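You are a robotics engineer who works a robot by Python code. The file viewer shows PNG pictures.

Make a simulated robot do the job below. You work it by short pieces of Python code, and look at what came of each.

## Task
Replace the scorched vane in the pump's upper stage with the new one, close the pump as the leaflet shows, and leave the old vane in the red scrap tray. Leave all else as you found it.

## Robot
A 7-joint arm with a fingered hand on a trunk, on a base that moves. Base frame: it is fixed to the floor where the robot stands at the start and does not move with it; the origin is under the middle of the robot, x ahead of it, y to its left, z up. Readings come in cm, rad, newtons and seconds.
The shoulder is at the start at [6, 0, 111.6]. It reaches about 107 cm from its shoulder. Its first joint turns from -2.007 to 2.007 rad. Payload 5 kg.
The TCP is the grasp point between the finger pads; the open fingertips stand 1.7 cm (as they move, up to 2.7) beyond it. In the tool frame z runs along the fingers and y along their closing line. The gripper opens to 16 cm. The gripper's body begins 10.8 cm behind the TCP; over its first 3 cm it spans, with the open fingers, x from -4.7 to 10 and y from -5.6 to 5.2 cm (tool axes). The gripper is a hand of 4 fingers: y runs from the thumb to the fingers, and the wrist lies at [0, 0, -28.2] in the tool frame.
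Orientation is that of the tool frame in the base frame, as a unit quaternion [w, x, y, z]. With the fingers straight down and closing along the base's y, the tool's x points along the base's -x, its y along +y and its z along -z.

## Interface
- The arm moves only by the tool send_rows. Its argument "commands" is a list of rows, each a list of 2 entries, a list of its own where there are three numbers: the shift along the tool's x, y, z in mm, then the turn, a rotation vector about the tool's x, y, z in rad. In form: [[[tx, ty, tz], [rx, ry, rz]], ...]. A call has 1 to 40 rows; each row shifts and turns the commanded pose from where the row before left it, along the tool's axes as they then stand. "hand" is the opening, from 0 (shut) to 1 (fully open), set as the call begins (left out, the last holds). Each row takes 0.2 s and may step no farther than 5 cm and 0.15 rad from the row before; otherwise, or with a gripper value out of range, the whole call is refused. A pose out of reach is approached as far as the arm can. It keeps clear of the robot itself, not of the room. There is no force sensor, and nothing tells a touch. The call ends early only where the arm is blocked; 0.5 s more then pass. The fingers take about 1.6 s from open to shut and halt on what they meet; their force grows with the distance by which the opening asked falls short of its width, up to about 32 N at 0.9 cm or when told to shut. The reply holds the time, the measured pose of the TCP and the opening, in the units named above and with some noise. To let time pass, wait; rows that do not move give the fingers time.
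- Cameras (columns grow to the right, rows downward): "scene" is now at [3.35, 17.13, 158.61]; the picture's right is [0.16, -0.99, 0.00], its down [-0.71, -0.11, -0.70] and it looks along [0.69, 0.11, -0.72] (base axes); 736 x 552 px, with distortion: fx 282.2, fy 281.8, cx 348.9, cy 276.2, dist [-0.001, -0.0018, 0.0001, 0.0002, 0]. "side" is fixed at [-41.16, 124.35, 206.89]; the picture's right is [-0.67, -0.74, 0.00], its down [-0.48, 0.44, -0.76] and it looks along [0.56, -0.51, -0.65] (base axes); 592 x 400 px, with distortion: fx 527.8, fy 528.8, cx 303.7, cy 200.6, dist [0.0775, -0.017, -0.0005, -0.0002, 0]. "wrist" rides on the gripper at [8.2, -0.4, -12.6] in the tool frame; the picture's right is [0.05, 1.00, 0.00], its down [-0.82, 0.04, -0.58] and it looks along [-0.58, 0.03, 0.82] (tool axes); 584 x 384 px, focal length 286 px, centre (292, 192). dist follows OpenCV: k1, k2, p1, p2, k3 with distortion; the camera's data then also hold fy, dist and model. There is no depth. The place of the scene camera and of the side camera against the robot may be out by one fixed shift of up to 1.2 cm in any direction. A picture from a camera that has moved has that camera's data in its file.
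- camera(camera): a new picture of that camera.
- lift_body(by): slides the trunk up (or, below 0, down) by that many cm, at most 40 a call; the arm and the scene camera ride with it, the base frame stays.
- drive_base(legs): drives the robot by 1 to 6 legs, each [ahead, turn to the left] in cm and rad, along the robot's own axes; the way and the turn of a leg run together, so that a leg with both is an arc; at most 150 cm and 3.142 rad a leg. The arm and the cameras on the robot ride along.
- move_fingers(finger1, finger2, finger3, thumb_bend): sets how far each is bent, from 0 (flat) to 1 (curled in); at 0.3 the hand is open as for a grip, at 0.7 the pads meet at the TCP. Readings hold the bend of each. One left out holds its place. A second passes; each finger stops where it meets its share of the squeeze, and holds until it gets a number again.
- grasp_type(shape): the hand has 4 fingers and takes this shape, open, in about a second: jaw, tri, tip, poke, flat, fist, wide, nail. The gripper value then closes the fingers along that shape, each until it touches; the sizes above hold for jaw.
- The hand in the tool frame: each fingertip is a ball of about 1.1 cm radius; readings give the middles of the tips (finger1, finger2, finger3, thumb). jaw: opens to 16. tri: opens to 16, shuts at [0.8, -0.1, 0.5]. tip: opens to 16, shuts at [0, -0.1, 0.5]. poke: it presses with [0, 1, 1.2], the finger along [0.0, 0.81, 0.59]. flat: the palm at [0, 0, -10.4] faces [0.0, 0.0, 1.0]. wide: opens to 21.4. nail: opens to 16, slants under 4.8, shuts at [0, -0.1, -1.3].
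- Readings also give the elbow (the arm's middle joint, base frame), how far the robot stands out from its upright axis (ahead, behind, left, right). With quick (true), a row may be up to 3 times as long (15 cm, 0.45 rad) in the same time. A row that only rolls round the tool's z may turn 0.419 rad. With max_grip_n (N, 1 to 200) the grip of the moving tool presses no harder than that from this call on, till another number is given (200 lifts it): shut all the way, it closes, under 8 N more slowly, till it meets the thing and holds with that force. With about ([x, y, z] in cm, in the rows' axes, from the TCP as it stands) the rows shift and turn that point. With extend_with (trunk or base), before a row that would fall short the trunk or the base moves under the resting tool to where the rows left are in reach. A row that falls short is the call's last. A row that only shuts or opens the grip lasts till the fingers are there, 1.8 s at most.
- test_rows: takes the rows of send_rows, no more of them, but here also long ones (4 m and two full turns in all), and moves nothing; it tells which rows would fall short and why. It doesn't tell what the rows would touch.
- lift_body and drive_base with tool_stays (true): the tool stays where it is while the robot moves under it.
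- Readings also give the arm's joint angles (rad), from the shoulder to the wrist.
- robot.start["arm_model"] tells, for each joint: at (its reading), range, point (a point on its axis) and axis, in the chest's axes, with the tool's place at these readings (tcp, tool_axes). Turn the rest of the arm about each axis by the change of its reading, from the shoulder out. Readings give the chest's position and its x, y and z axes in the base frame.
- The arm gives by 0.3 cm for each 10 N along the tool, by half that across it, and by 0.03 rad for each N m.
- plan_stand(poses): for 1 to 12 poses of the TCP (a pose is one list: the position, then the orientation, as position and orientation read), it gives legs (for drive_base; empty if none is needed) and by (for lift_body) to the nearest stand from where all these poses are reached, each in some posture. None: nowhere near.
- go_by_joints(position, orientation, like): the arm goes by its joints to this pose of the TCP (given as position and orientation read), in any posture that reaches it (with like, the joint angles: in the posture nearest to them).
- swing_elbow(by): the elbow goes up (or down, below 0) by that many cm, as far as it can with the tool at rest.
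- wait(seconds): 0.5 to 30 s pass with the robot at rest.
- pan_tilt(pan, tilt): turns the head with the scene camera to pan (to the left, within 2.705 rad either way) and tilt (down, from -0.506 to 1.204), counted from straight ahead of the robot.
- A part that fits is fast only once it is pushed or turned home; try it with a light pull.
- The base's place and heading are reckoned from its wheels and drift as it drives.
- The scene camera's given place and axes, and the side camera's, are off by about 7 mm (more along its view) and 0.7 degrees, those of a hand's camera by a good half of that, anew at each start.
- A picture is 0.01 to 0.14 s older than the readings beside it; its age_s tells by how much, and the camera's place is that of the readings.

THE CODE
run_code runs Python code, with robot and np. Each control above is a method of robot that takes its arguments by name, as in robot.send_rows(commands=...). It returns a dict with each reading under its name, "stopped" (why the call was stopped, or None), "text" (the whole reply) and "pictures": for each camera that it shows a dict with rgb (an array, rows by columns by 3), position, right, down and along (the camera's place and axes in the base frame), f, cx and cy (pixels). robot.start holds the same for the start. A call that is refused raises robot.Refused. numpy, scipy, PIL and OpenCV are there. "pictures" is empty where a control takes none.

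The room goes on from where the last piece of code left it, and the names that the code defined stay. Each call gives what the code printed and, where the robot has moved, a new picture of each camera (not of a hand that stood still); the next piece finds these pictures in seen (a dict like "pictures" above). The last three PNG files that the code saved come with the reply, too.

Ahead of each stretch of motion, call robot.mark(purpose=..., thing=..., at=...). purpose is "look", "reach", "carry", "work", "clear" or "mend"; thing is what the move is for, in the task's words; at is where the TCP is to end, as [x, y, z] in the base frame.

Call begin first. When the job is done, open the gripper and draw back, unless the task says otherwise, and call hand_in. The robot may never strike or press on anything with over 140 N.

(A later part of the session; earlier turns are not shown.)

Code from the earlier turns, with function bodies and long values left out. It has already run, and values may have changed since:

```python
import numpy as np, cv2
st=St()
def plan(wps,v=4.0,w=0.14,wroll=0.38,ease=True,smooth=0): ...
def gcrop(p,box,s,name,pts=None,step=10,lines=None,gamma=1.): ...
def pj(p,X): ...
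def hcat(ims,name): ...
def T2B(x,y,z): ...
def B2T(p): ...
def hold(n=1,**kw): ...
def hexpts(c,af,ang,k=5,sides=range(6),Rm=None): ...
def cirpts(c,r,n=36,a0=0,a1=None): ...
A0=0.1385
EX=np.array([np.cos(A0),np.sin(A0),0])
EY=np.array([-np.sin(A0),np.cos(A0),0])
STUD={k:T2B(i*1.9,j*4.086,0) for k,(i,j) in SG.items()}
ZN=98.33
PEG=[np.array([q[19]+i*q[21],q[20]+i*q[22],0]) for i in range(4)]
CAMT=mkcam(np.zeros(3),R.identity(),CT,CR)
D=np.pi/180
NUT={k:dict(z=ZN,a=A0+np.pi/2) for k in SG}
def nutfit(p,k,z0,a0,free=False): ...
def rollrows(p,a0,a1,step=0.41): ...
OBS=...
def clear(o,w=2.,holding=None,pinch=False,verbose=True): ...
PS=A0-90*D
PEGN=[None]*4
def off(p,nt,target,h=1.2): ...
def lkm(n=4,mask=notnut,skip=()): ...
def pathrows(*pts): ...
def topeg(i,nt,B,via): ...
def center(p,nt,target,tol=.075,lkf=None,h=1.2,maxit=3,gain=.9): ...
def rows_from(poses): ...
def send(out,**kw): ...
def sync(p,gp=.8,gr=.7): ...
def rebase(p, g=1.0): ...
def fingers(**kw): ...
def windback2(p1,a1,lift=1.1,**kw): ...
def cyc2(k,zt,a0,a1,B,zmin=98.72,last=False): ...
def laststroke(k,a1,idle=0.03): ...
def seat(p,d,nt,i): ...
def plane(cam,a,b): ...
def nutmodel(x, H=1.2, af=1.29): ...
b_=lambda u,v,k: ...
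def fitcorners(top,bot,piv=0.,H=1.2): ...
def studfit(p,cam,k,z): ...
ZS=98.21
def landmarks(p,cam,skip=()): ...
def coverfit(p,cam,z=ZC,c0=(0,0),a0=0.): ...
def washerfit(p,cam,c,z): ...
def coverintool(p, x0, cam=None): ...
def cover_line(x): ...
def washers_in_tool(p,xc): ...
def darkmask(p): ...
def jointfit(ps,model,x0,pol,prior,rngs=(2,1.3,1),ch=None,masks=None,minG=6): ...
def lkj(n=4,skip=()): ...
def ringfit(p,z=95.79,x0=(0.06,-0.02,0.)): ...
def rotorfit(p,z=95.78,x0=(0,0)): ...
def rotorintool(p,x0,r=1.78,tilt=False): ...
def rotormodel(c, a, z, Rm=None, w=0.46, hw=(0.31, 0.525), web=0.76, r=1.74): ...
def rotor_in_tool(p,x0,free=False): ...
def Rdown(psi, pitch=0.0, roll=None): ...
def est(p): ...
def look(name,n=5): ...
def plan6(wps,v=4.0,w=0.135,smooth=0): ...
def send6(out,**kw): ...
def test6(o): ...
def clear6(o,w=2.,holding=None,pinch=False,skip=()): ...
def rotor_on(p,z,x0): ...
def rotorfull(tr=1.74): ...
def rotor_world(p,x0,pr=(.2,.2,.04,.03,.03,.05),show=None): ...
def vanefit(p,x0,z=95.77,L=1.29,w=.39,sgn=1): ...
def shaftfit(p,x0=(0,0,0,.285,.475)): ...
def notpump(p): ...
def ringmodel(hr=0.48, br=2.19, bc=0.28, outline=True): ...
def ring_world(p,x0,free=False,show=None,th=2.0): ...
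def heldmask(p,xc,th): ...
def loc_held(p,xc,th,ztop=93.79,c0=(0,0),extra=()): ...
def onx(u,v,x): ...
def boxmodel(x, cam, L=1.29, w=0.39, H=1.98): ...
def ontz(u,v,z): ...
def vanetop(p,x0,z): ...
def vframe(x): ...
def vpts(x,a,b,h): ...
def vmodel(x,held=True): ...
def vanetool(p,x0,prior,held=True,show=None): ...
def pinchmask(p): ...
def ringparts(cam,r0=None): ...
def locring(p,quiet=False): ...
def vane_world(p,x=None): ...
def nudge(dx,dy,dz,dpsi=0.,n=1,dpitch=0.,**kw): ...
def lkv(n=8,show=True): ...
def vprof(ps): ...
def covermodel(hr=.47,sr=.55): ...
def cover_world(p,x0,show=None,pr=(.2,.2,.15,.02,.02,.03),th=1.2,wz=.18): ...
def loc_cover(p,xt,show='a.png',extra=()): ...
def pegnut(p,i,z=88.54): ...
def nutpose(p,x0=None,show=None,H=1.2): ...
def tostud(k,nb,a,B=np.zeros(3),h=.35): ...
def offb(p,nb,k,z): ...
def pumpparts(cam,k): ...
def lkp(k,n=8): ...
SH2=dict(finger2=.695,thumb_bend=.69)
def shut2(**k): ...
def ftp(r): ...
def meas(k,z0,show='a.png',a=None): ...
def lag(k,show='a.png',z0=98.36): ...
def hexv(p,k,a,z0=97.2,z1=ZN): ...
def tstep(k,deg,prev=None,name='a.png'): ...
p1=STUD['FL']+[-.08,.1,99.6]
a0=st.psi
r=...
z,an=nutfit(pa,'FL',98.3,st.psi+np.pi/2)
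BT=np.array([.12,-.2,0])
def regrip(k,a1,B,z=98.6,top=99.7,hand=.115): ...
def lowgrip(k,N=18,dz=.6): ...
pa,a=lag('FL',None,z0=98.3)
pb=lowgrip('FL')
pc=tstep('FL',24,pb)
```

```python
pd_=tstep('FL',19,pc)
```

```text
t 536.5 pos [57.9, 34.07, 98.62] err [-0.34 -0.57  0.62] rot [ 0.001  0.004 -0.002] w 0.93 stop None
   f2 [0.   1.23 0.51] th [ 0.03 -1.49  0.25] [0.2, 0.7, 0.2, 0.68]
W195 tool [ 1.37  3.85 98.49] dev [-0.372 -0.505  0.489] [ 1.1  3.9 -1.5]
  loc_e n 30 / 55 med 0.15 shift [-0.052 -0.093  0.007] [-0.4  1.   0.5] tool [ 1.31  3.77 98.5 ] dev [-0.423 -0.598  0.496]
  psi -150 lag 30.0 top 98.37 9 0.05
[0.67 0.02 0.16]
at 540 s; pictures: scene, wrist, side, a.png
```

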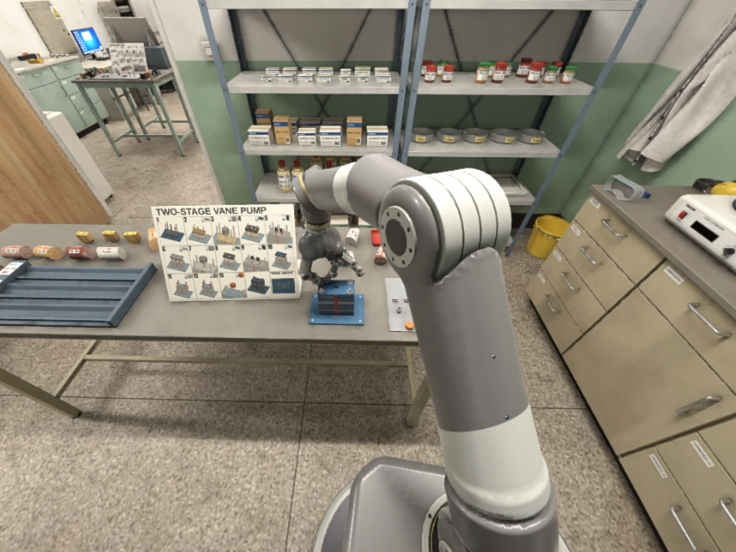

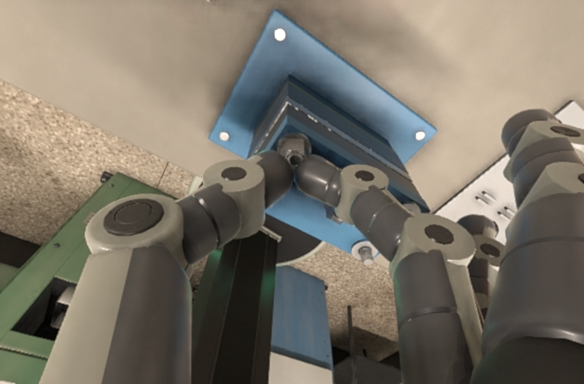

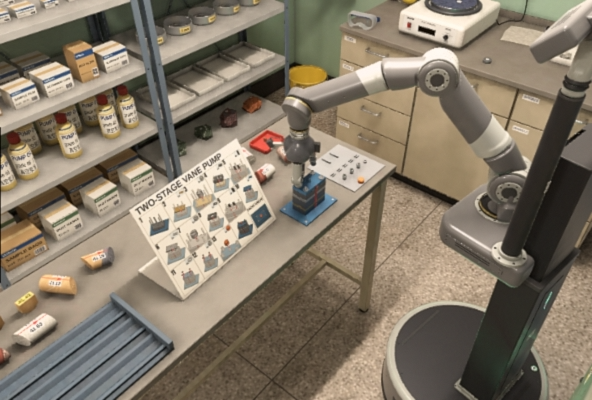

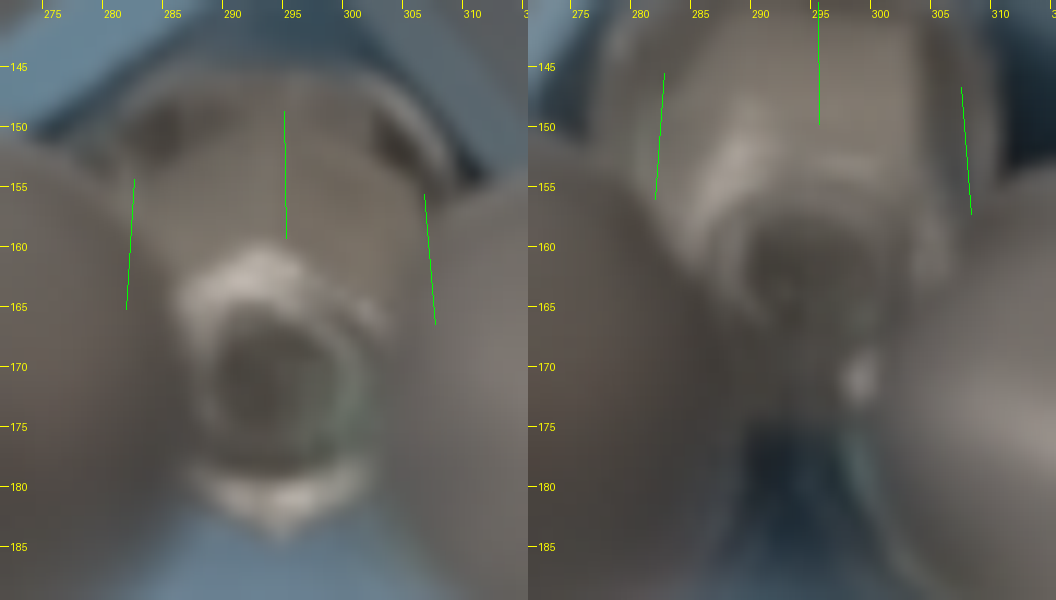

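```python
robot.mark(purpose='clear',thing='nut',at=list(STUD['FL']+[0,0,101.5]))
p1=STUD['FL']+[0,.1,0]; a0=st.psi
r=send(np.array([np.r_[st.p+[0,0,.5],a0,0],np.r_[st.p+[0,0,.9],a0,0],np.r_[p1+[0,0,99.8],a0+.03,0],np.r_[p1+[0,0,101],a0+.13,0],np.r_[p1+[0,0,101.6],a0+.2,0]]),hand=0.135,max_grip_n=10); ftp(r)
pa,a=lag('FL',None,z0=98.3); z,an=nutfit(pa,'FL',98.3,A0+(-125+90)*D); print((an-A0)/D-90)
gcrop(pa,(205,20,385,230),5.5,'a.png',gamma=.8,step=10)
```

```text
t 542.8 pos [58.42, 34.35, 101.92] err [ 0.06 -0.19  0.32] rot [ 0.001 -0.002  0.007] w 2.2 stop None
   f2 [-0.03  2.19  0.64] th [ 0.03 -2.31  0.43] [0.02, 0.65, 0.04, 0.65]
W196 tool [  1.93   3.93 101.85] dev [ 0.05  -0.251  0.252] [ 0.8 -1.3  5.3]
  loc_e n 46 / 67 med 0.11 shift [ 0.025  0.01  -0.05 ] [ 0.3 -0.5  0.1] tool [  1.96   3.94 101.8 ] dev [ 0.076 -0.241  0.202]
  psi -139 lag 14.5 top 98.31 35 0.19
  nut FL top 98.325 rise -0.005 angle off 7.7 side -0.004 30 0.22
-117.3216124298001
at 543 s; pictures: scene, wrist, side, a.png
```

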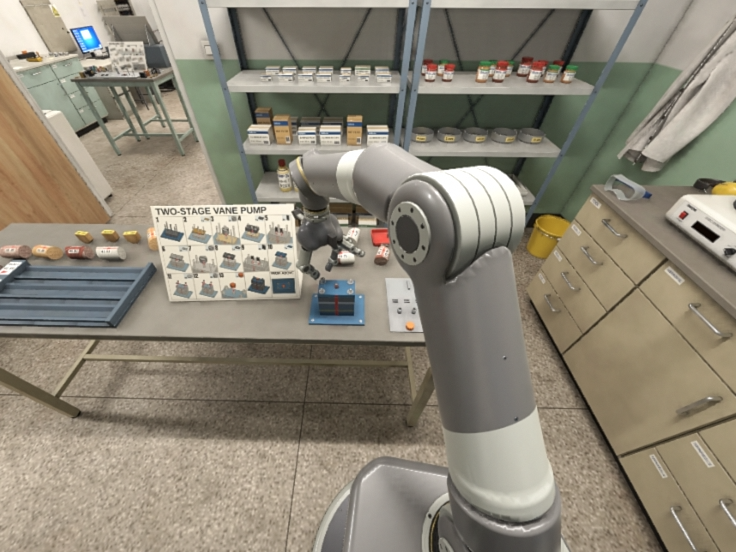

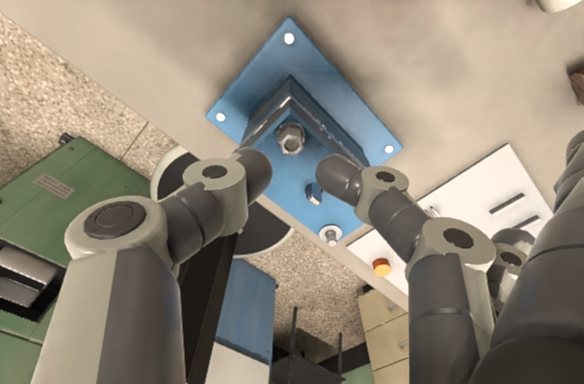

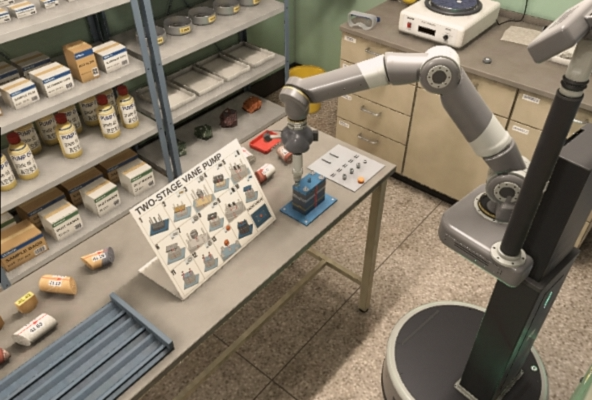

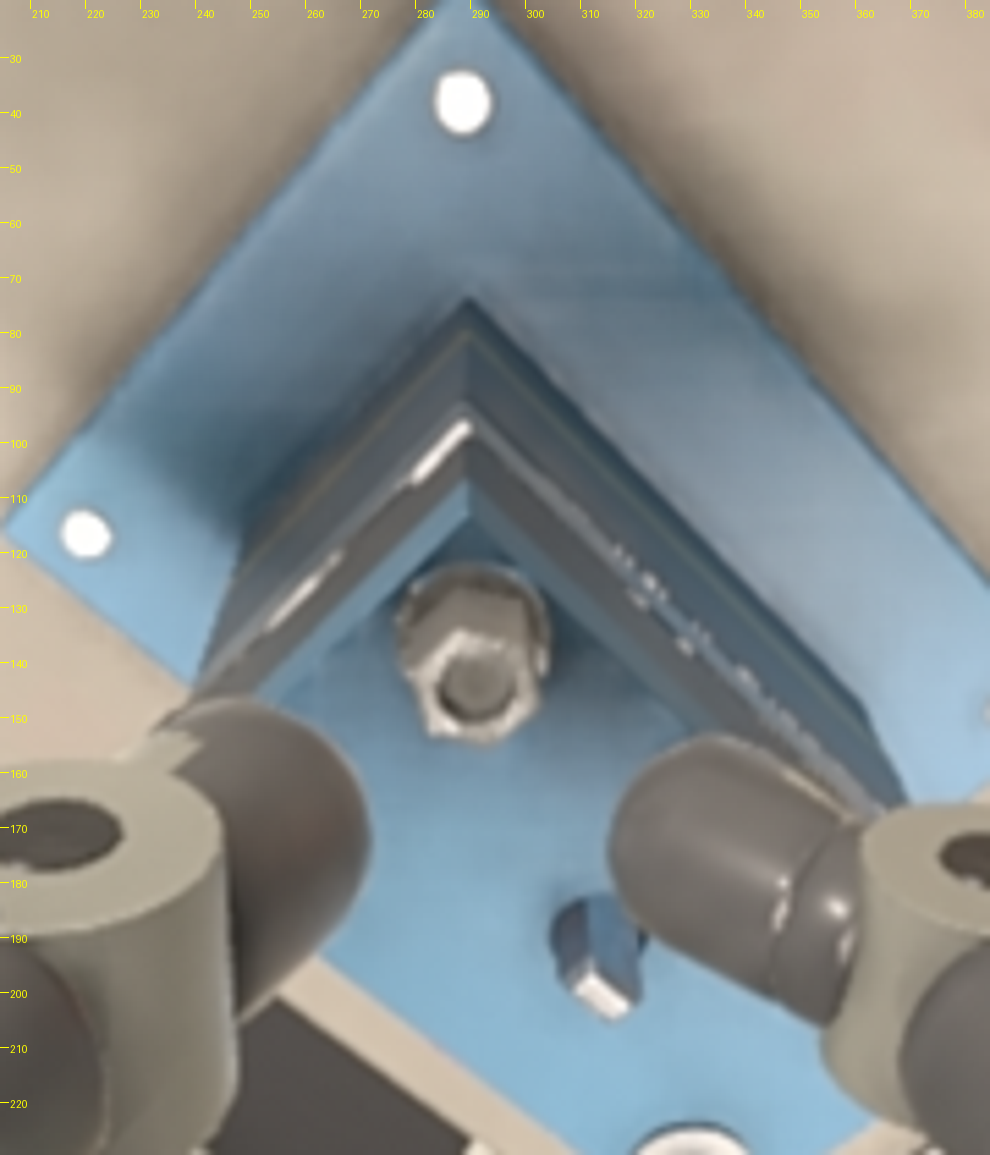

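```python
NUT['FL']=dict(z=98.32,a=A0+(-122+90)*D)
print([ (j['range']) for j in robot.start['arm_model']['joints']] if isinstance(robot.start['arm_model'],dict) and 'joints' in robot.start['arm_model'] else robot.start['arm_model'])
seen_=set()
for i,(a,b,c,r) in enumerate(st.log):
    t=B2T(a); k=round((b-A0)/D)
    if np.hypot(*t[:2])<5.5 and t[2]<100 and (k,round(t[0]),round(t[1])) not in seen_ and k in(88,86,66,60,-64,-114,-174,-211,-240,-245,-300):
        seen_.add((k,round(t[0]),round(t[1]))); print(i,t.round(1),k,r['joint angles'],r.get('elbow'))
```

```text
{'at': [-0.00209, -0.13666, 0.04294, 1.98426, -0.44541, 1.53955, -1.9792], 'range': [[-1.95477, 1.95477], [-0.31416, 2.70526], [-2.56563, 2.56563], [0.03491, 2.56563], [-2.86234, 2.86234], [-2.86234, 2.86234], [-3.00197, 3.00197]], 'point': [[6.0, -0.01, -9.99], [6.0, -0.01, 0.01], [4.42, -0.01, 11.5], [4.64, 0.16, 38.87], [17.81, 0.75, 39.24], [43.5, 1.85, 31.92], [43.5, 1.85, 24.92]], 'axis': [[0.0, 0.0001, -1.0], [-0.0021, 1.0, 0.0001], [-0.1362, -0.0003, 0.9907], [-0.0446, 0.999, -0.0058], [0.961, 0.0413, -0.2735], [0.3439, 0.7947, -0.5001], [0.0001, 0.0, -1.0]], 'slides': [False, False, False, False, False, False, False], 'tcp': [43.5, 1.85, 3.75], 'tool_axes': [[-1.0, 0.0001, -0.0001], [0.0001, 1.0, 0.0], [0.0001, 0.0, -1.0]]}
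10 [-1.7 -4.  98.8] -240 [-0.801, 0.494, -0.421, 1.669, -0.11, 1.211, 2.454] [22.25, 14.33, 143.92]
15 [-1.7 -4.  98.5] 60 [-0.017, 0.532, 0.613, 1.672, -0.686, 1.23, -2.36] [28.53, 2.79, 143.3]
22 [-1.8 -4.1 98.7] -300 [-1.293, 0.824, -1.222, 1.67, 0.386, 1.484, 2.983] [17.7, 27.29, 136.77]
35 [-1.8  4.1 98.7] -240 [-1.171, 0.679, -0.822, 1.555, 0.152, 1.349, 2.33] [18.84, 23.32, 139.84]
36 [-1.8  4.1 98.7] 60 [-0.37, 0.543, 0.335, 1.553, -0.541, 1.26, -2.372] [27.25, 9.63, 142.8]
61 [ 1.9 -4.1 98.6] -240 [-0.862, 0.614, -0.579, 1.532, -0.005, 1.304, 2.321] [23.77, 17.74, 141.24]
84 [ 1.9 -4.1 98.8] 60 [-0.044, 0.607, 0.592, 1.541, -0.731, 1.299, -2.412] [30.74, 3.48, 141.74]
97 [ 1.9  4.1 98.6] -174 [-0.672, 0.621, -0.134, 1.414, -0.283, 1.307, 1.485] [26.48, 15.93, 140.74]
123 [ 1.9  4.1 98.8] 88 [-0.086, 0.747, 0.782, 1.412, -0.942, 1.419, -2.721] [34.0, 5.13, 138.01]
226 [ 1.9  4.1 99.8] 86 [-0.044, 0.768, 0.866, 1.398, -1.021, 1.477, -2.679] [34.38, 4.06, 137.71]
231 [ 1.8  4.2 98.7] 66 [-0.059, 0.759, 0.827, 1.422, -0.983, 1.429, -2.323] [34.48, 4.7, 137.69]
252 [ 1.8  4.3 98.6] -64 [-0.304, 0.653, 0.419, 1.414, -0.654, 1.335, -0.204] [30.95, 9.65, 140.41]
253 [ 1.8  4.3 98.6] -114 [-0.398, 0.635, 0.276, 1.408, -0.553, 1.325, 0.607] [29.66, 11.15, 140.55]
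265 [ 1.8  4.3 98. ] -211 [-0.628, 0.621, -0.07, 1.417, -0.316, 1.293, 2.155] [27.08, 14.96, 140.97]
266 [ 1.8  4.3 98. ] -245 [-0.724, 0.628, -0.213, 1.415, -0.234, 1.302, 2.69] [26.14, 16.59, 140.87]
at 543 s; pictures: none, as the robot has not moved
```

```python
def topegnut(i,B=np.array([.08,-.17,0])):
    robot.mark(purpose='reach',thing='nut',at=list(PEG[i]+[0,0,88.6]))
    tgt=PEG[i]+[0,0,90.2]-B; t0=B2T(st.p); a0=st.psi; t1=B2T(tgt); f=lambda s:a0+(PS-a0)*s
    s=np.clip((t0[1]+10)/(t0[1]-t1[1]),.3,.8) if abs(a0-PS)>1 else .7
    o=plan([(T2B(t0[0]*.6,-10,101.8),f(s)),(tgt+[0,0,4.5]+1.5*EY,PS),(tgt,PS)],smooth=3); o=np.vstack([o,o[-1:]]); c=clear(o,2,False,True)
    assert c['pump']>.8 and c['leaf']>.8 and min(c['core1'],c['core2'])>.8
    r=send(o,hand=0.135,max_grip_n=10); ftp(r)
    p=lkm(8); w,a=pegnut(p,i); return p,w,a
def downon(i,p,w):
    e=w+[0,0,.05]-p['t']; p0=st.p.copy(); tg=p0+e*[.75,.75,1]-[0,0,.13]-.04*EX
    send(pathrows(p0+(tg-p0)*[.7,.7,.3],p0+(tg-p0)*[1,1,.65],p0+(tg-p0)*[1,1,.9],tg))
    p=lkm(8); w,a=pegnut(p,i); gcrop(p,(245,125,345,215),7,'a.png',gamma=.7,pts=list(pj(p['cam'],hexpts(w,1.29,a,2)[0]))); return p,w,a
p,w,a=topegnut(2)
assert abs(a-A0)<.15
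p,w,a=downon(2,p,w)
```

```text
clear {'pump': 1.6, 'table': 1.9, 'nut1': 2.8, 'nut2': 0.6}
t 545.8 pos [60.41, 2.12, 90.3] err [ 0.54 -0.17  0.1 ] rot [ 0.001  0.002 -0.001] w 2.2 stop None
   f2 [-0.03  2.19  0.64] th [ 0.03 -2.31  0.43] [0.02, 0.65, 0.01, 0.65]
W197 tool [ -0.64 -28.14  90.24] dev [ 0.427 -0.108  0.044] [ 0.5  2.2 -1. ]
  loc_e n 51 / 79 med 0.21 shift [0.006 0.031 0.016] [-0.3  0.6 -0.4] tool [ -0.63 -28.11  90.26] dev [ 0.434 -0.076  0.06 ]
  pegnut [-0.01 -0.08] ang -0.9 26 0.14 in tool [-0.12  -0.367  1.721]
t 546.8 pos [59.74, 2.06, 88.57] err [ 0.17 -0.09  0.17] rot [ 0.001  0.002 -0.001] w 2.2 stop None
W198 tool [ -1.24 -28.2   88.51] dev [ 0.141 -0.118  0.11 ] [ 1.1  2.8 -1.7]
  loc_e n 52 / 72 med 0.19 shift [ 0.106 -0.018  0.036] [-0.4 -0.2 -0.6] tool [ -1.14 -28.23  88.55] dev [ 0.247 -0.136  0.146]
  pegnut [ 0.   -0.08] ang -1.2 30 0.2 in tool [0.002 0.152 0.006]
at 547 s; pictures: scene, wrist, side, a.png
```

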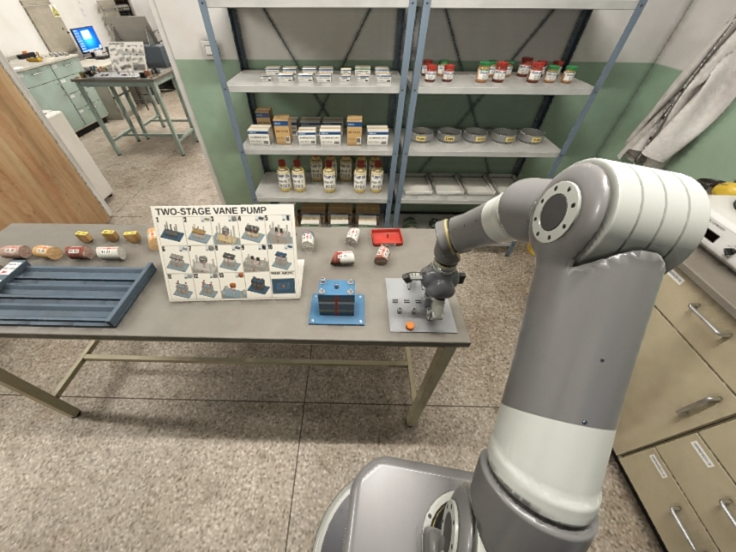

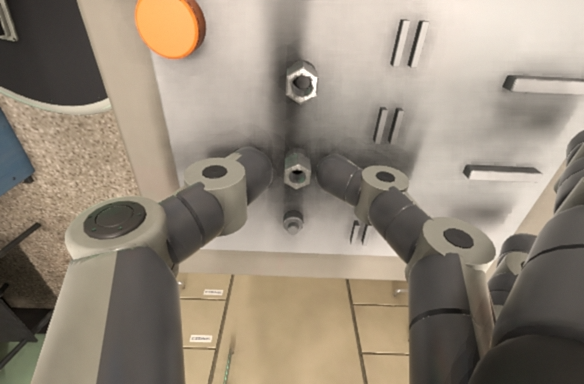

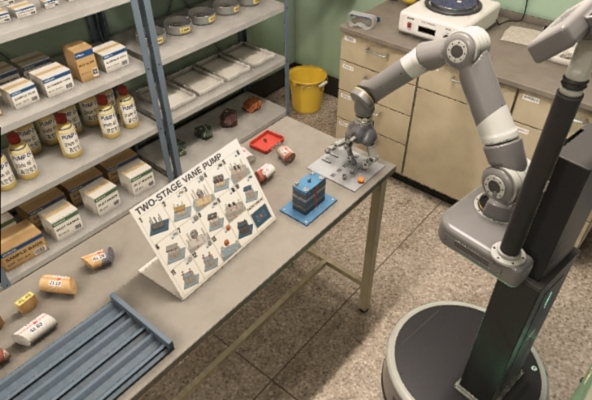

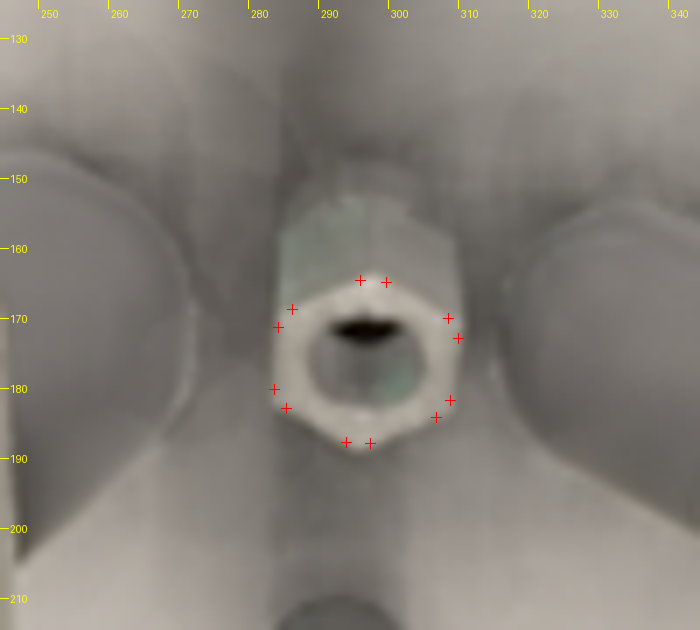

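```python
def picknut(i,k,sh=(0,0,0)):
    d=sh[0]*EX+sh[1]*EY+[0,0,sh[2]]
    r=send(pathrows(st.p+d,st.p+d),hand=0.04,max_grip_n=10); ftp(r)
    shut2(finger1=.03,finger3=.03)
    pa=lkm(6); z0=pa['t'][2]-88.54
    robot.mark(purpose='carry',thing='nut',at=list(STUD[k]+[0,0,98.9]))
    p0=st.p.copy(); r=send(pathrows(*[p0+[0,0,j] for j in(.3,.8,1.4)])); ftp(r)
    PEGN[i]=None; OBS.pop('nut%d'%i,None)
    p=lkm(8); xn,nb=nutpose(p,np.array([0,.03,z0,.06,0,0]),'a.png')
    # slide along the line of sight to the known grip depth
    v=xn[:3]-CAMT['position']; v/=v[2]; nb=nb+v*(z0-xn[2])*.7; print('z0',z0.round(3),'nb',nb.round(3)); return xn,nb
xn,nb=picknut(2,'FR',(.1,0,.0))
```

```text
t 547.7 pos [59.79, 2.06, 88.59] err [ 0.12 -0.11  0.19] rot [ 0.001  0.002 -0.001] w 1.26 stop None
   f2 [0.03 1.56 0.46] th [ 0.   -1.71  0.32] [0.05, 0.68, 0.05, 0.67]
  shut t 548.6 dev [ 0.1  -0.11  0.17] f2 1.56 th -1.65 [0.03, 0.68, 0.03, 0.67]
W199 tool [ -1.2  -28.2   88.51] dev [ 0.079 -0.13   0.11 ] [ 1.1  2.5 -1.7]
  loc_e n 45 / 70 med 0.11 shift [ 0.095 -0.016  0.033] [-0.3 -0.2 -0.3] tool [ -1.11 -28.23  88.54] dev [ 0.174 -0.146  0.143]
t 549.6 pos [59.87, 2.15, 90.13] err [ 0.2  -0.02  0.33] rot [0.001 0.002 0.009] w 12.66 stop None
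   f2 [0.03 1.56 0.46] th [ 0.06 -1.65  0.22] [0.04, 0.68, 0.03, 0.67]
W200 tool [ -1.09 -28.21  90.  ] dev [ 0.196 -0.124  0.196] [0.3 1.7 6.4]
  loc_e n 52 / 83 med 0.19 shift [ 0.019  0.013 -0.011] [-0.   0.2 -0.3] tool [ -1.07 -28.2   89.99] dev [ 0.215 -0.11   0.186]
  nut in tool top [-0.021  0.055 -0.022] rot [1.  0.7 0.3] bottom [-0.006  0.034  1.178] r 0.44 43 0.09
z0 0.003 nb [-0.017  0.034  1.195]
at 550 s; pictures: scene, wrist, side, a.png
```

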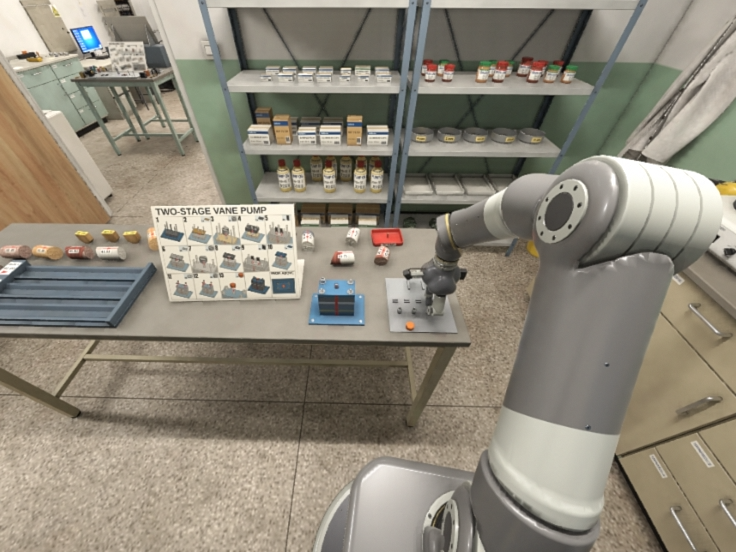

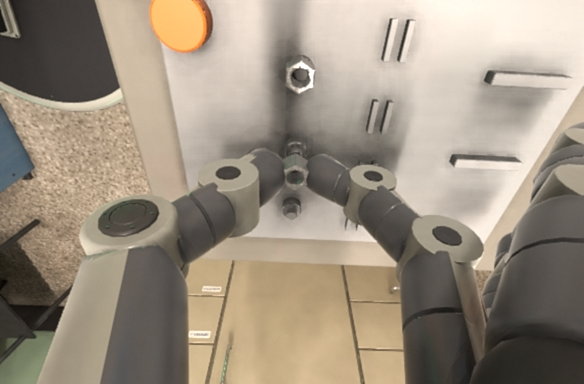

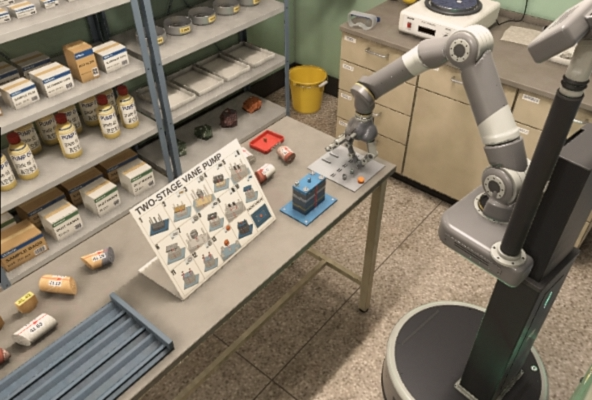

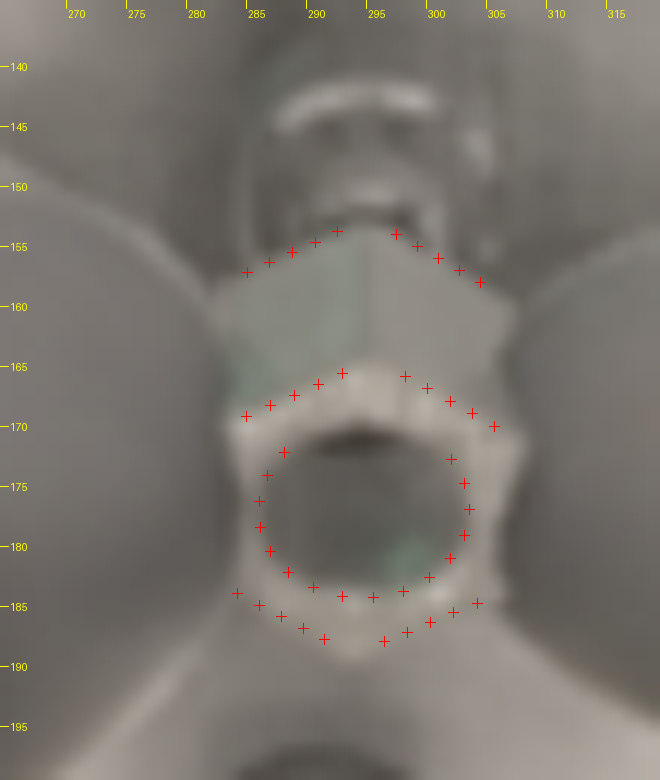

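```python
COV0=np.array([-.03,.02,96.99])
def carrynut(k,nb,a,B):
    o=tostud(k,nb,a,B); c=clear(o[:-5],1,False,True); c2=clear(o,1,False,False)
    assert c['pump']>.7 and c2['leaf']>1 and min(c['core1'],c['core2'])>1
    r=send(o); ftp(r)
    p=lkp(k); d=offb(p,nb,k,ZS)
    gcrop(p,(255,115,335,205),8,'a.png',gamma=.8,pts=list(pj(p['cam'],cirpts(STUD[k]+[0,0,ZS],.3,8)[0]))+list(pj(p['cam'],cirpts(STUD[k]+[0,0,97.19],.91,12)[0]))); return p,d
p,d=carrynut('FR',nb,A0+88*D,np.array([.12,-.15,.08]))
```

```text
clear {'pump': 2.0, 'table': 1.5, 'nut1': 2.6}
clear {'pump': 2.4, 'table': 3.5}
t 555.2 pos [59.54, 26.4, 99.76] err [ 0.13 -0.09  0.08] rot [ 0.    -0.003  0.004] w 12.72 stop None
   f2 [0.03 1.56 0.46] th [ 0.06 -1.65  0.22] [0.03, 0.68, 0.03, 0.67]
W201 tool [ 1.87 -4.08 99.73] dev [ 0.052 -0.135  0.051] [-0.9 -2.1  2.6]
  loc_e n 59 / 95 med 0.25 shift [-0.044 -0.08   0.024] [ 1.  -0.2  0. ] tool [ 1.81 -4.15 99.75] dev [ 0.009 -0.215  0.075]
  nut bottom off [-0.109 -0.065  0.345]
at 555 s; pictures: scene, wrist, side, a.png
```

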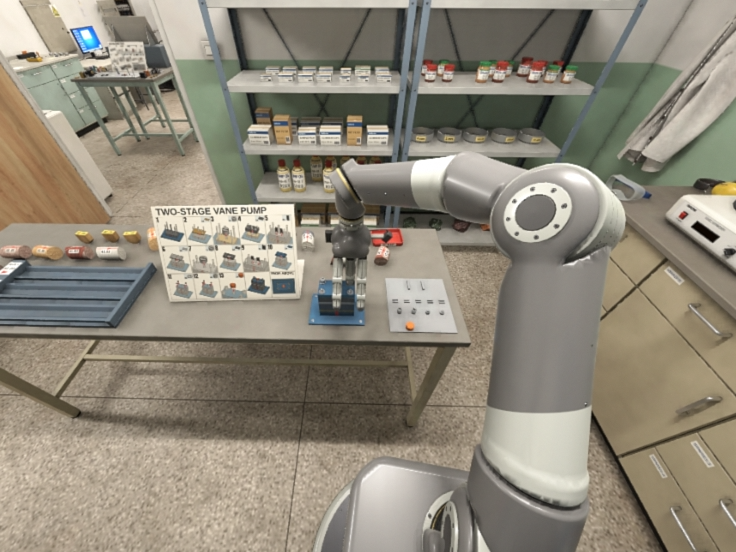

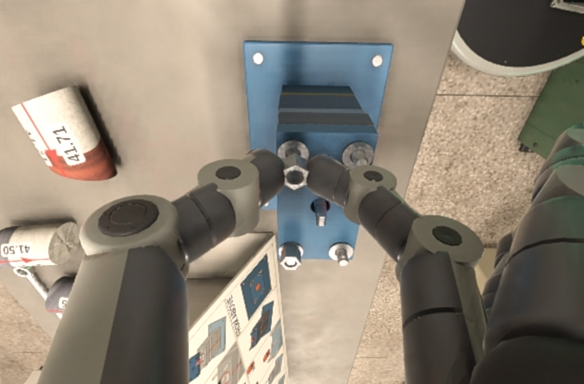

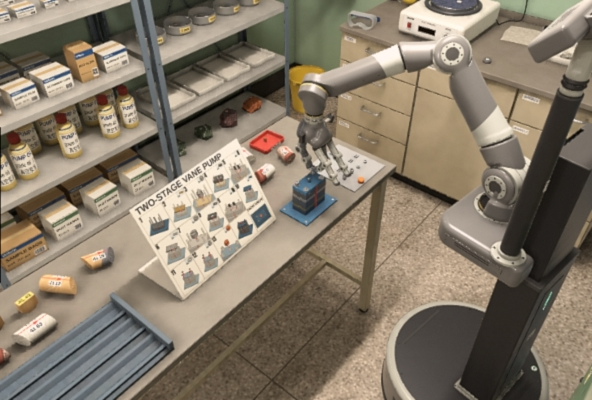

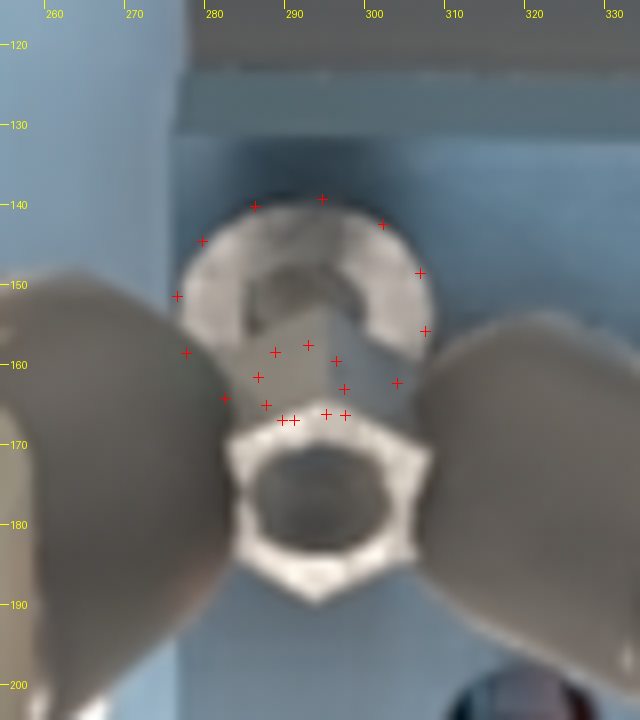

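```python
def lowernut(k,d,nb,xn,g=.7):
    p0=st.p-d*[g,g,0]
    send(pathrows(*[p0-[0,0,j] for j in(d[2]*.35,d[2]*.7,d[2]+.1,d[2]+.35)]))
    p=lkp(k); d=offb(p,nb,k,97.63); nutpose(p,xn)
    gcrop(p,(255,115,335,205),8,'a.png',gamma=.8); return p,d
p,d=lowernut('FR',d,nb,xn)
```

```text
t 556.3 pos [59.51, 26.36, 98.99] err [ 0.02 -0.17  0.01] rot [ 0.    -0.003  0.004] w 12.73 stop None
W202 tool [ 1.83 -4.04 99.02] dev [-0.064 -0.143  0.043] [-0.8 -2.3  2.5]
  loc_e n 60 / 92 med 0.24 shift [ 0.072 -0.07  -0.029] [ 0.8 -0.4 -0.6] tool [ 1.9  -4.12 98.99] dev [ 0.008 -0.212  0.014]
  nut bottom off [-0.032 -0.017  0.169]
  nut in tool top [-0.006  0.043 -0.031] rot [ 1.  -1.7  0.9] bottom [-0.042  0.021  1.169] r 0.44 44 0.09
at 556 s; pictures: scene, wrist, side, a.png
```

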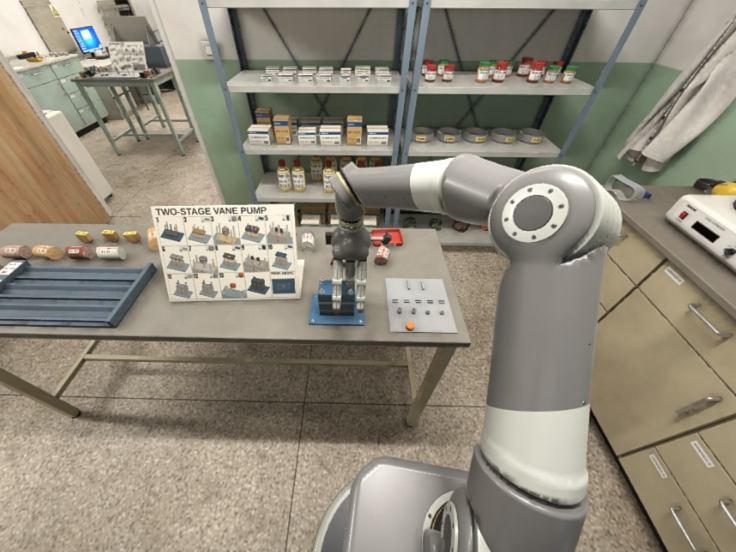

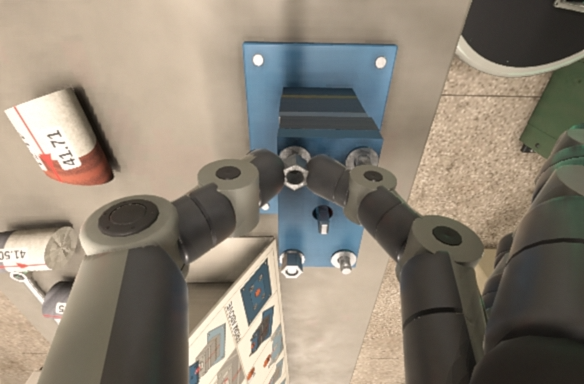

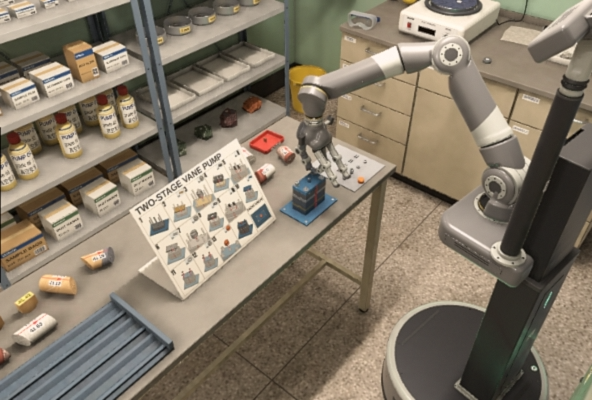

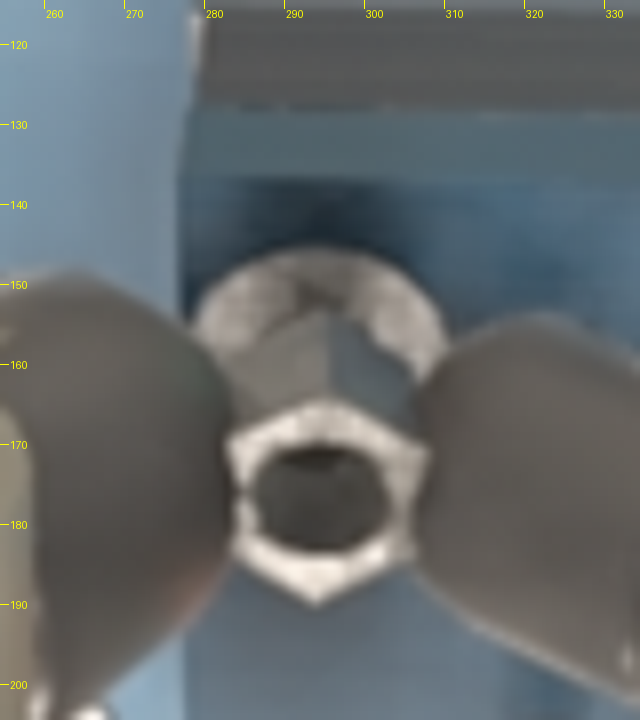

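```python
OPEN3=dict(finger2=.65,thumb_bend=.652)
def firststroke(k,d,a1,B=np.array([.06,-.15,0])):
    robot.mark(purpose='work',thing='nut',at=list(STUD[k]+[0,0,98.75]))
    p0=st.p.copy(); a0=st.psi; dz=d[2]+.12; p1=np.r_[(STUD[k]-B)[:2],p0[2]-dz]
    o=np.vstack([np.r_[p0+[0,0,-dz*.45],a0,0],np.r_[p0*.7+p1*.3,a0-.06,0],np.r_[p1,a0-.2,0]]); o[1,2]=p0[2]-dz*.85
    o=np.vstack([o,rollrows(p1,a0-.2,a1)]); c=clear(o[3:],1,False,False); assert c['leaf']>.5
    r=send(o); ftp(r)
def back(k,a0,z,B,z0):
    shut2(**OPEN3); windback2(STUD[k]+[0,0,z]-B,a0); return meas(k,z0,None)
BFR=np.array([.04,-.15,.03])
firststroke('FR',d,A0-240*D)
p1,z,an=meas('FR',98.75,None)
p2,z,an=back('FR',A0+60*D,98.78,BFR,98.75); hcat([p1['im'],p2['im']],'a.png')
```

```text
clear {'pump': 1.8}
t 560.3 pos [59.51, 26.31, 98.65] err [ 0.08 -0.19 -0.04] rot [-0.004 -0.    -0.005] w 12.81 stop None
   f2 [0.05 1.35 0.45] th [-0.03 -1.83  0.33] [0.03, 0.69, 0.03, 0.67]
W203 tool [ 1.8  -4.1  98.69] dev [-0.034 -0.182  0.003] [-3.6 -0.3 -3.2]
  loc_e n 42 / 67 med 0.24 shift [0.011 0.009 0.019] [ 0.7 -0.7  0.9] tool [ 1.82 -4.1  98.71] dev [-0.023 -0.173  0.022]
  nut FR top 98.821 rise 0.491 angle off 3.7 side 0.032 20 0.1
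  in tool [ 0.03 -0.08 -0.11]
  shut t 561.5 dev [ 0.1  -0.31  0.03] f2 1.94 th -2.3 [0.03, 0.65, 0.05, 0.65]
t 565.3 pos [59.55, 26.16, 98.73] err [ 0.1  -0.34 -0.02] rot [ 0.002 -0.003  0.003] w 13.4 stop None
W204 tool [ 1.85 -4.16 98.81] dev [ 0.003 -0.228  0.065] [ 1.1 -2.4  2.5]
  loc_e n 53 / 90 med 0.27 shift [ 0.036 -0.088 -0.039] [ 0.8 -1.3  1.1] tool [ 1.88 -4.25 98.78] dev [ 0.039 -0.316  0.025]
  nut FR top 98.699 rise 0.369 angle off 2.6 side 0.03 30 0.25
  in tool [-0.15  0.06  0.08]
at 565 s; pictures: scene, wrist, side, a.png
```

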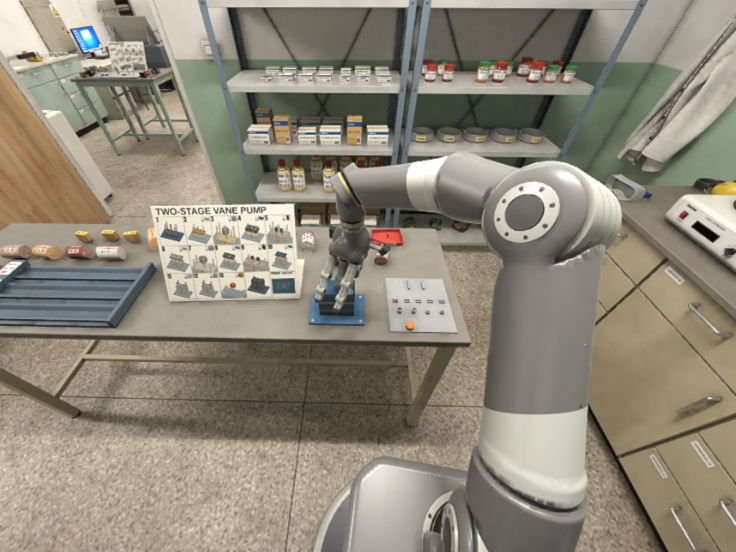

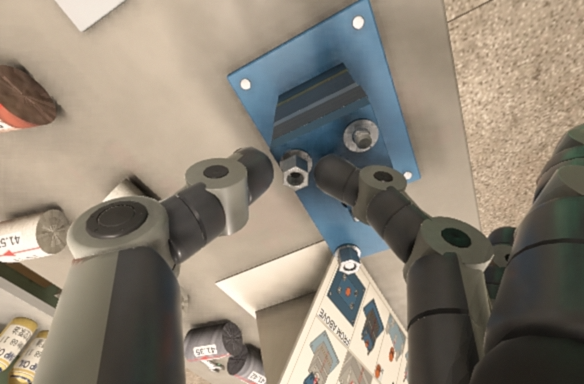

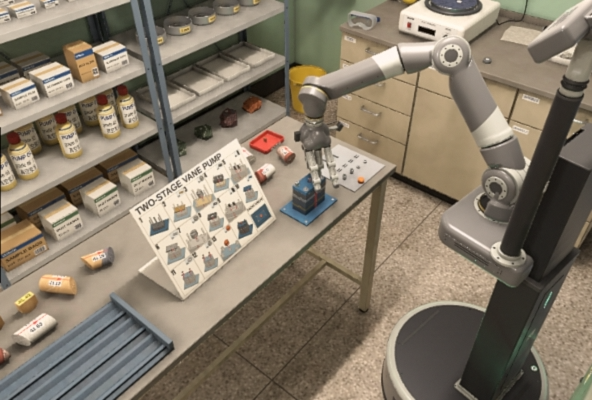

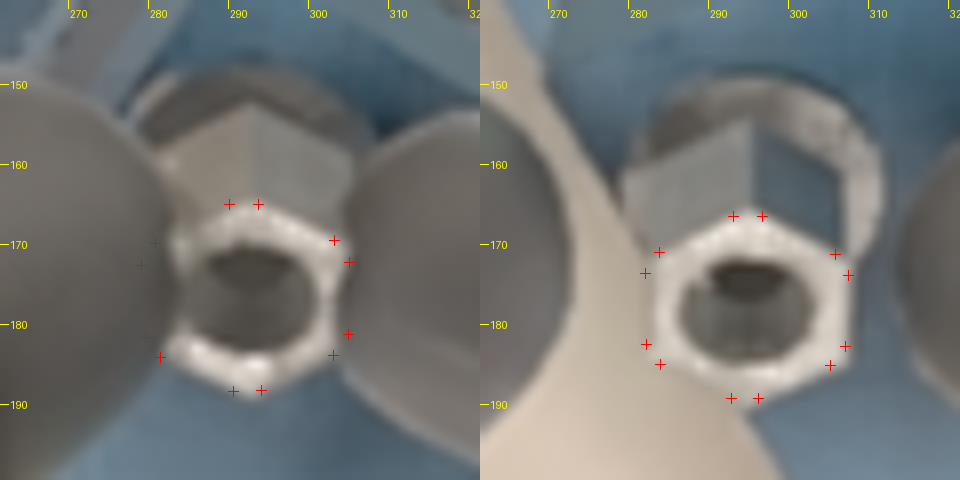

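```python
def loose(k,n,B,z,a0=60,a1=-240,zc=98.73):
    ims=[]
    for it in range(n):
        shut2(**SH2)
        r=send(rollrows(st.p,st.psi,A0+a1*D)); ftp(r)
        p2,z,an=back(k,A0+a0*D,zc,B,z-.1); ims.append(p2['im'])
        if abs((an-st.psi-np.pi/2)/D)>13: print('angle off!'); break
    hcat(ims,'a.png'); return p2,z,an
nudge(0,.1,0)
BFR=np.array([.04,-.22,.03])
p2,z,an=loose('FR',3,BFR,98.72)
```

```text
t 565.8 pos [59.51, 26.19, 98.76] err [ 0.07 -0.41  0.01] rot [ 0.001 -0.002  0.004] w 13.4 stop None
  shut t 567.1 dev [ 0.1  -0.43  0.03] f2 1.45 th -1.43 [0.03, 0.68, 0.09, 0.7]
t 570.4 pos [59.54, 26.48, 98.79] err [ 0.1  -0.12  0.04] rot [ 0.004 -0.006 -0.002] w 12.74 stop None
   f2 [0.05 1.26 0.68] th [-0.03 -1.61  0.38] [0.03, 0.69, 0.06, 0.69]
  shut t 571.7 dev [ 0.12 -0.12  0.06] f2 2.01 th -2.19 [0.03, 0.65, 0.09, 0.65]
t 575.6 pos [59.54, 26.52, 98.76] err [ 0.09 -0.05  0.06] rot [0.    0.    0.005] w 13.36 stop None
W205 tool [ 1.94 -3.92 98.73] dev [ 0.062 -0.054  0.031] [ 0.  -0.6  3.7]
  loc_e n 43 / 88 med 0.21 shift [-0.046 -0.047 -0.069] [ 0.  -0.7  0.6] tool [ 1.89 -3.96 98.66] dev [ 0.016 -0.101 -0.038]
  nut FR top 98.673 rise 0.343 angle off -6.8 side 0.036 30 0.17
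  in tool [ 0.1  -0.07 -0.01]
  shut t 577.0 dev [ 0.14 -0.13  0.04] f2 1.35 th -1.41 [0.03, 0.69, 0.08, 0.7]
t 580.4 pos [59.62, 26.35, 98.8] err [ 0.17 -0.22  0.1 ] rot [ 0.003 -0.004 -0.002] w 12.69 stop None
   f2 [-0.02  1.29  0.62] th [ 0.02 -1.51  0.43] [0.03, 0.69, 0.09, 0.69]
  shut t 581.7 dev [ 0.16 -0.2   0.08] f2 1.97 th -2.37 [0.03, 0.65, 0.08, 0.65]
t 585.8 pos [59.66, 26.34, 98.9] err [ 0.21 -0.23  0.2 ] rot [ 0.001 -0.002  0.003] w 13.42 stop None
W206 tool [ 1.97 -4.09 98.84] dev [ 0.113 -0.217  0.137] [ 0.6 -1.1  2.1]
  loc_e n 49 / 90 med 0.25 shift [-0.02  -0.033 -0.09 ] [ 0.4 -1.3  0.7] tool [ 1.95 -4.12 98.75] dev [ 0.093 -0.25   0.048]
  nut FR top 98.601 rise 0.271 angle off -3.9 side 0.036 30 0.21
  in tool [-0.01  0.06  0.15]
  shut t 587.1 dev [ 0.23 -0.26  0.08] f2 1.71 th -1.52 [0.03, 0.66, 0.07, 0.7]
t 590.4 pos [59.57, 26.32, 98.8] err [ 0.12 -0.25  0.1 ] rot [ 0.     0.    -0.005] w 12.68 stop None
   f2 [0.   1.32 0.75] th [ 0.01 -1.57  0.26] [0.03, 0.69, 0.06, 0.68]
  shut t 591.3 dev [ 0.12 -0.23  0.11] f2 1.97 th -2.2 [0.03, 0.65, 0.02, 0.65]
t 595.1 pos [59.58, 26.32, 98.79] err [ 0.13 -0.25  0.09] rot [0.002 0.001 0.001] w 13.34 stop None
W207 tool [ 1.92 -4.08 98.76] dev [ 0.056 -0.208  0.063] [0.7 1.4 0.4]
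  loc_e n 42 / 89 med 0.18 shift [-0.018 -0.001 -0.085] [ 0.3 -1.   0.3] tool [ 1.9  -4.07 98.68] dev [ 0.038 -0.209 -0.022]
  nut FR top 98.519 rise 0.189 angle off 4.0 side 0.053 28 0.17
  in tool [ 0.01 -0.01  0.16]
at 595 s; pictures: scene, wrist, side, a.png
```

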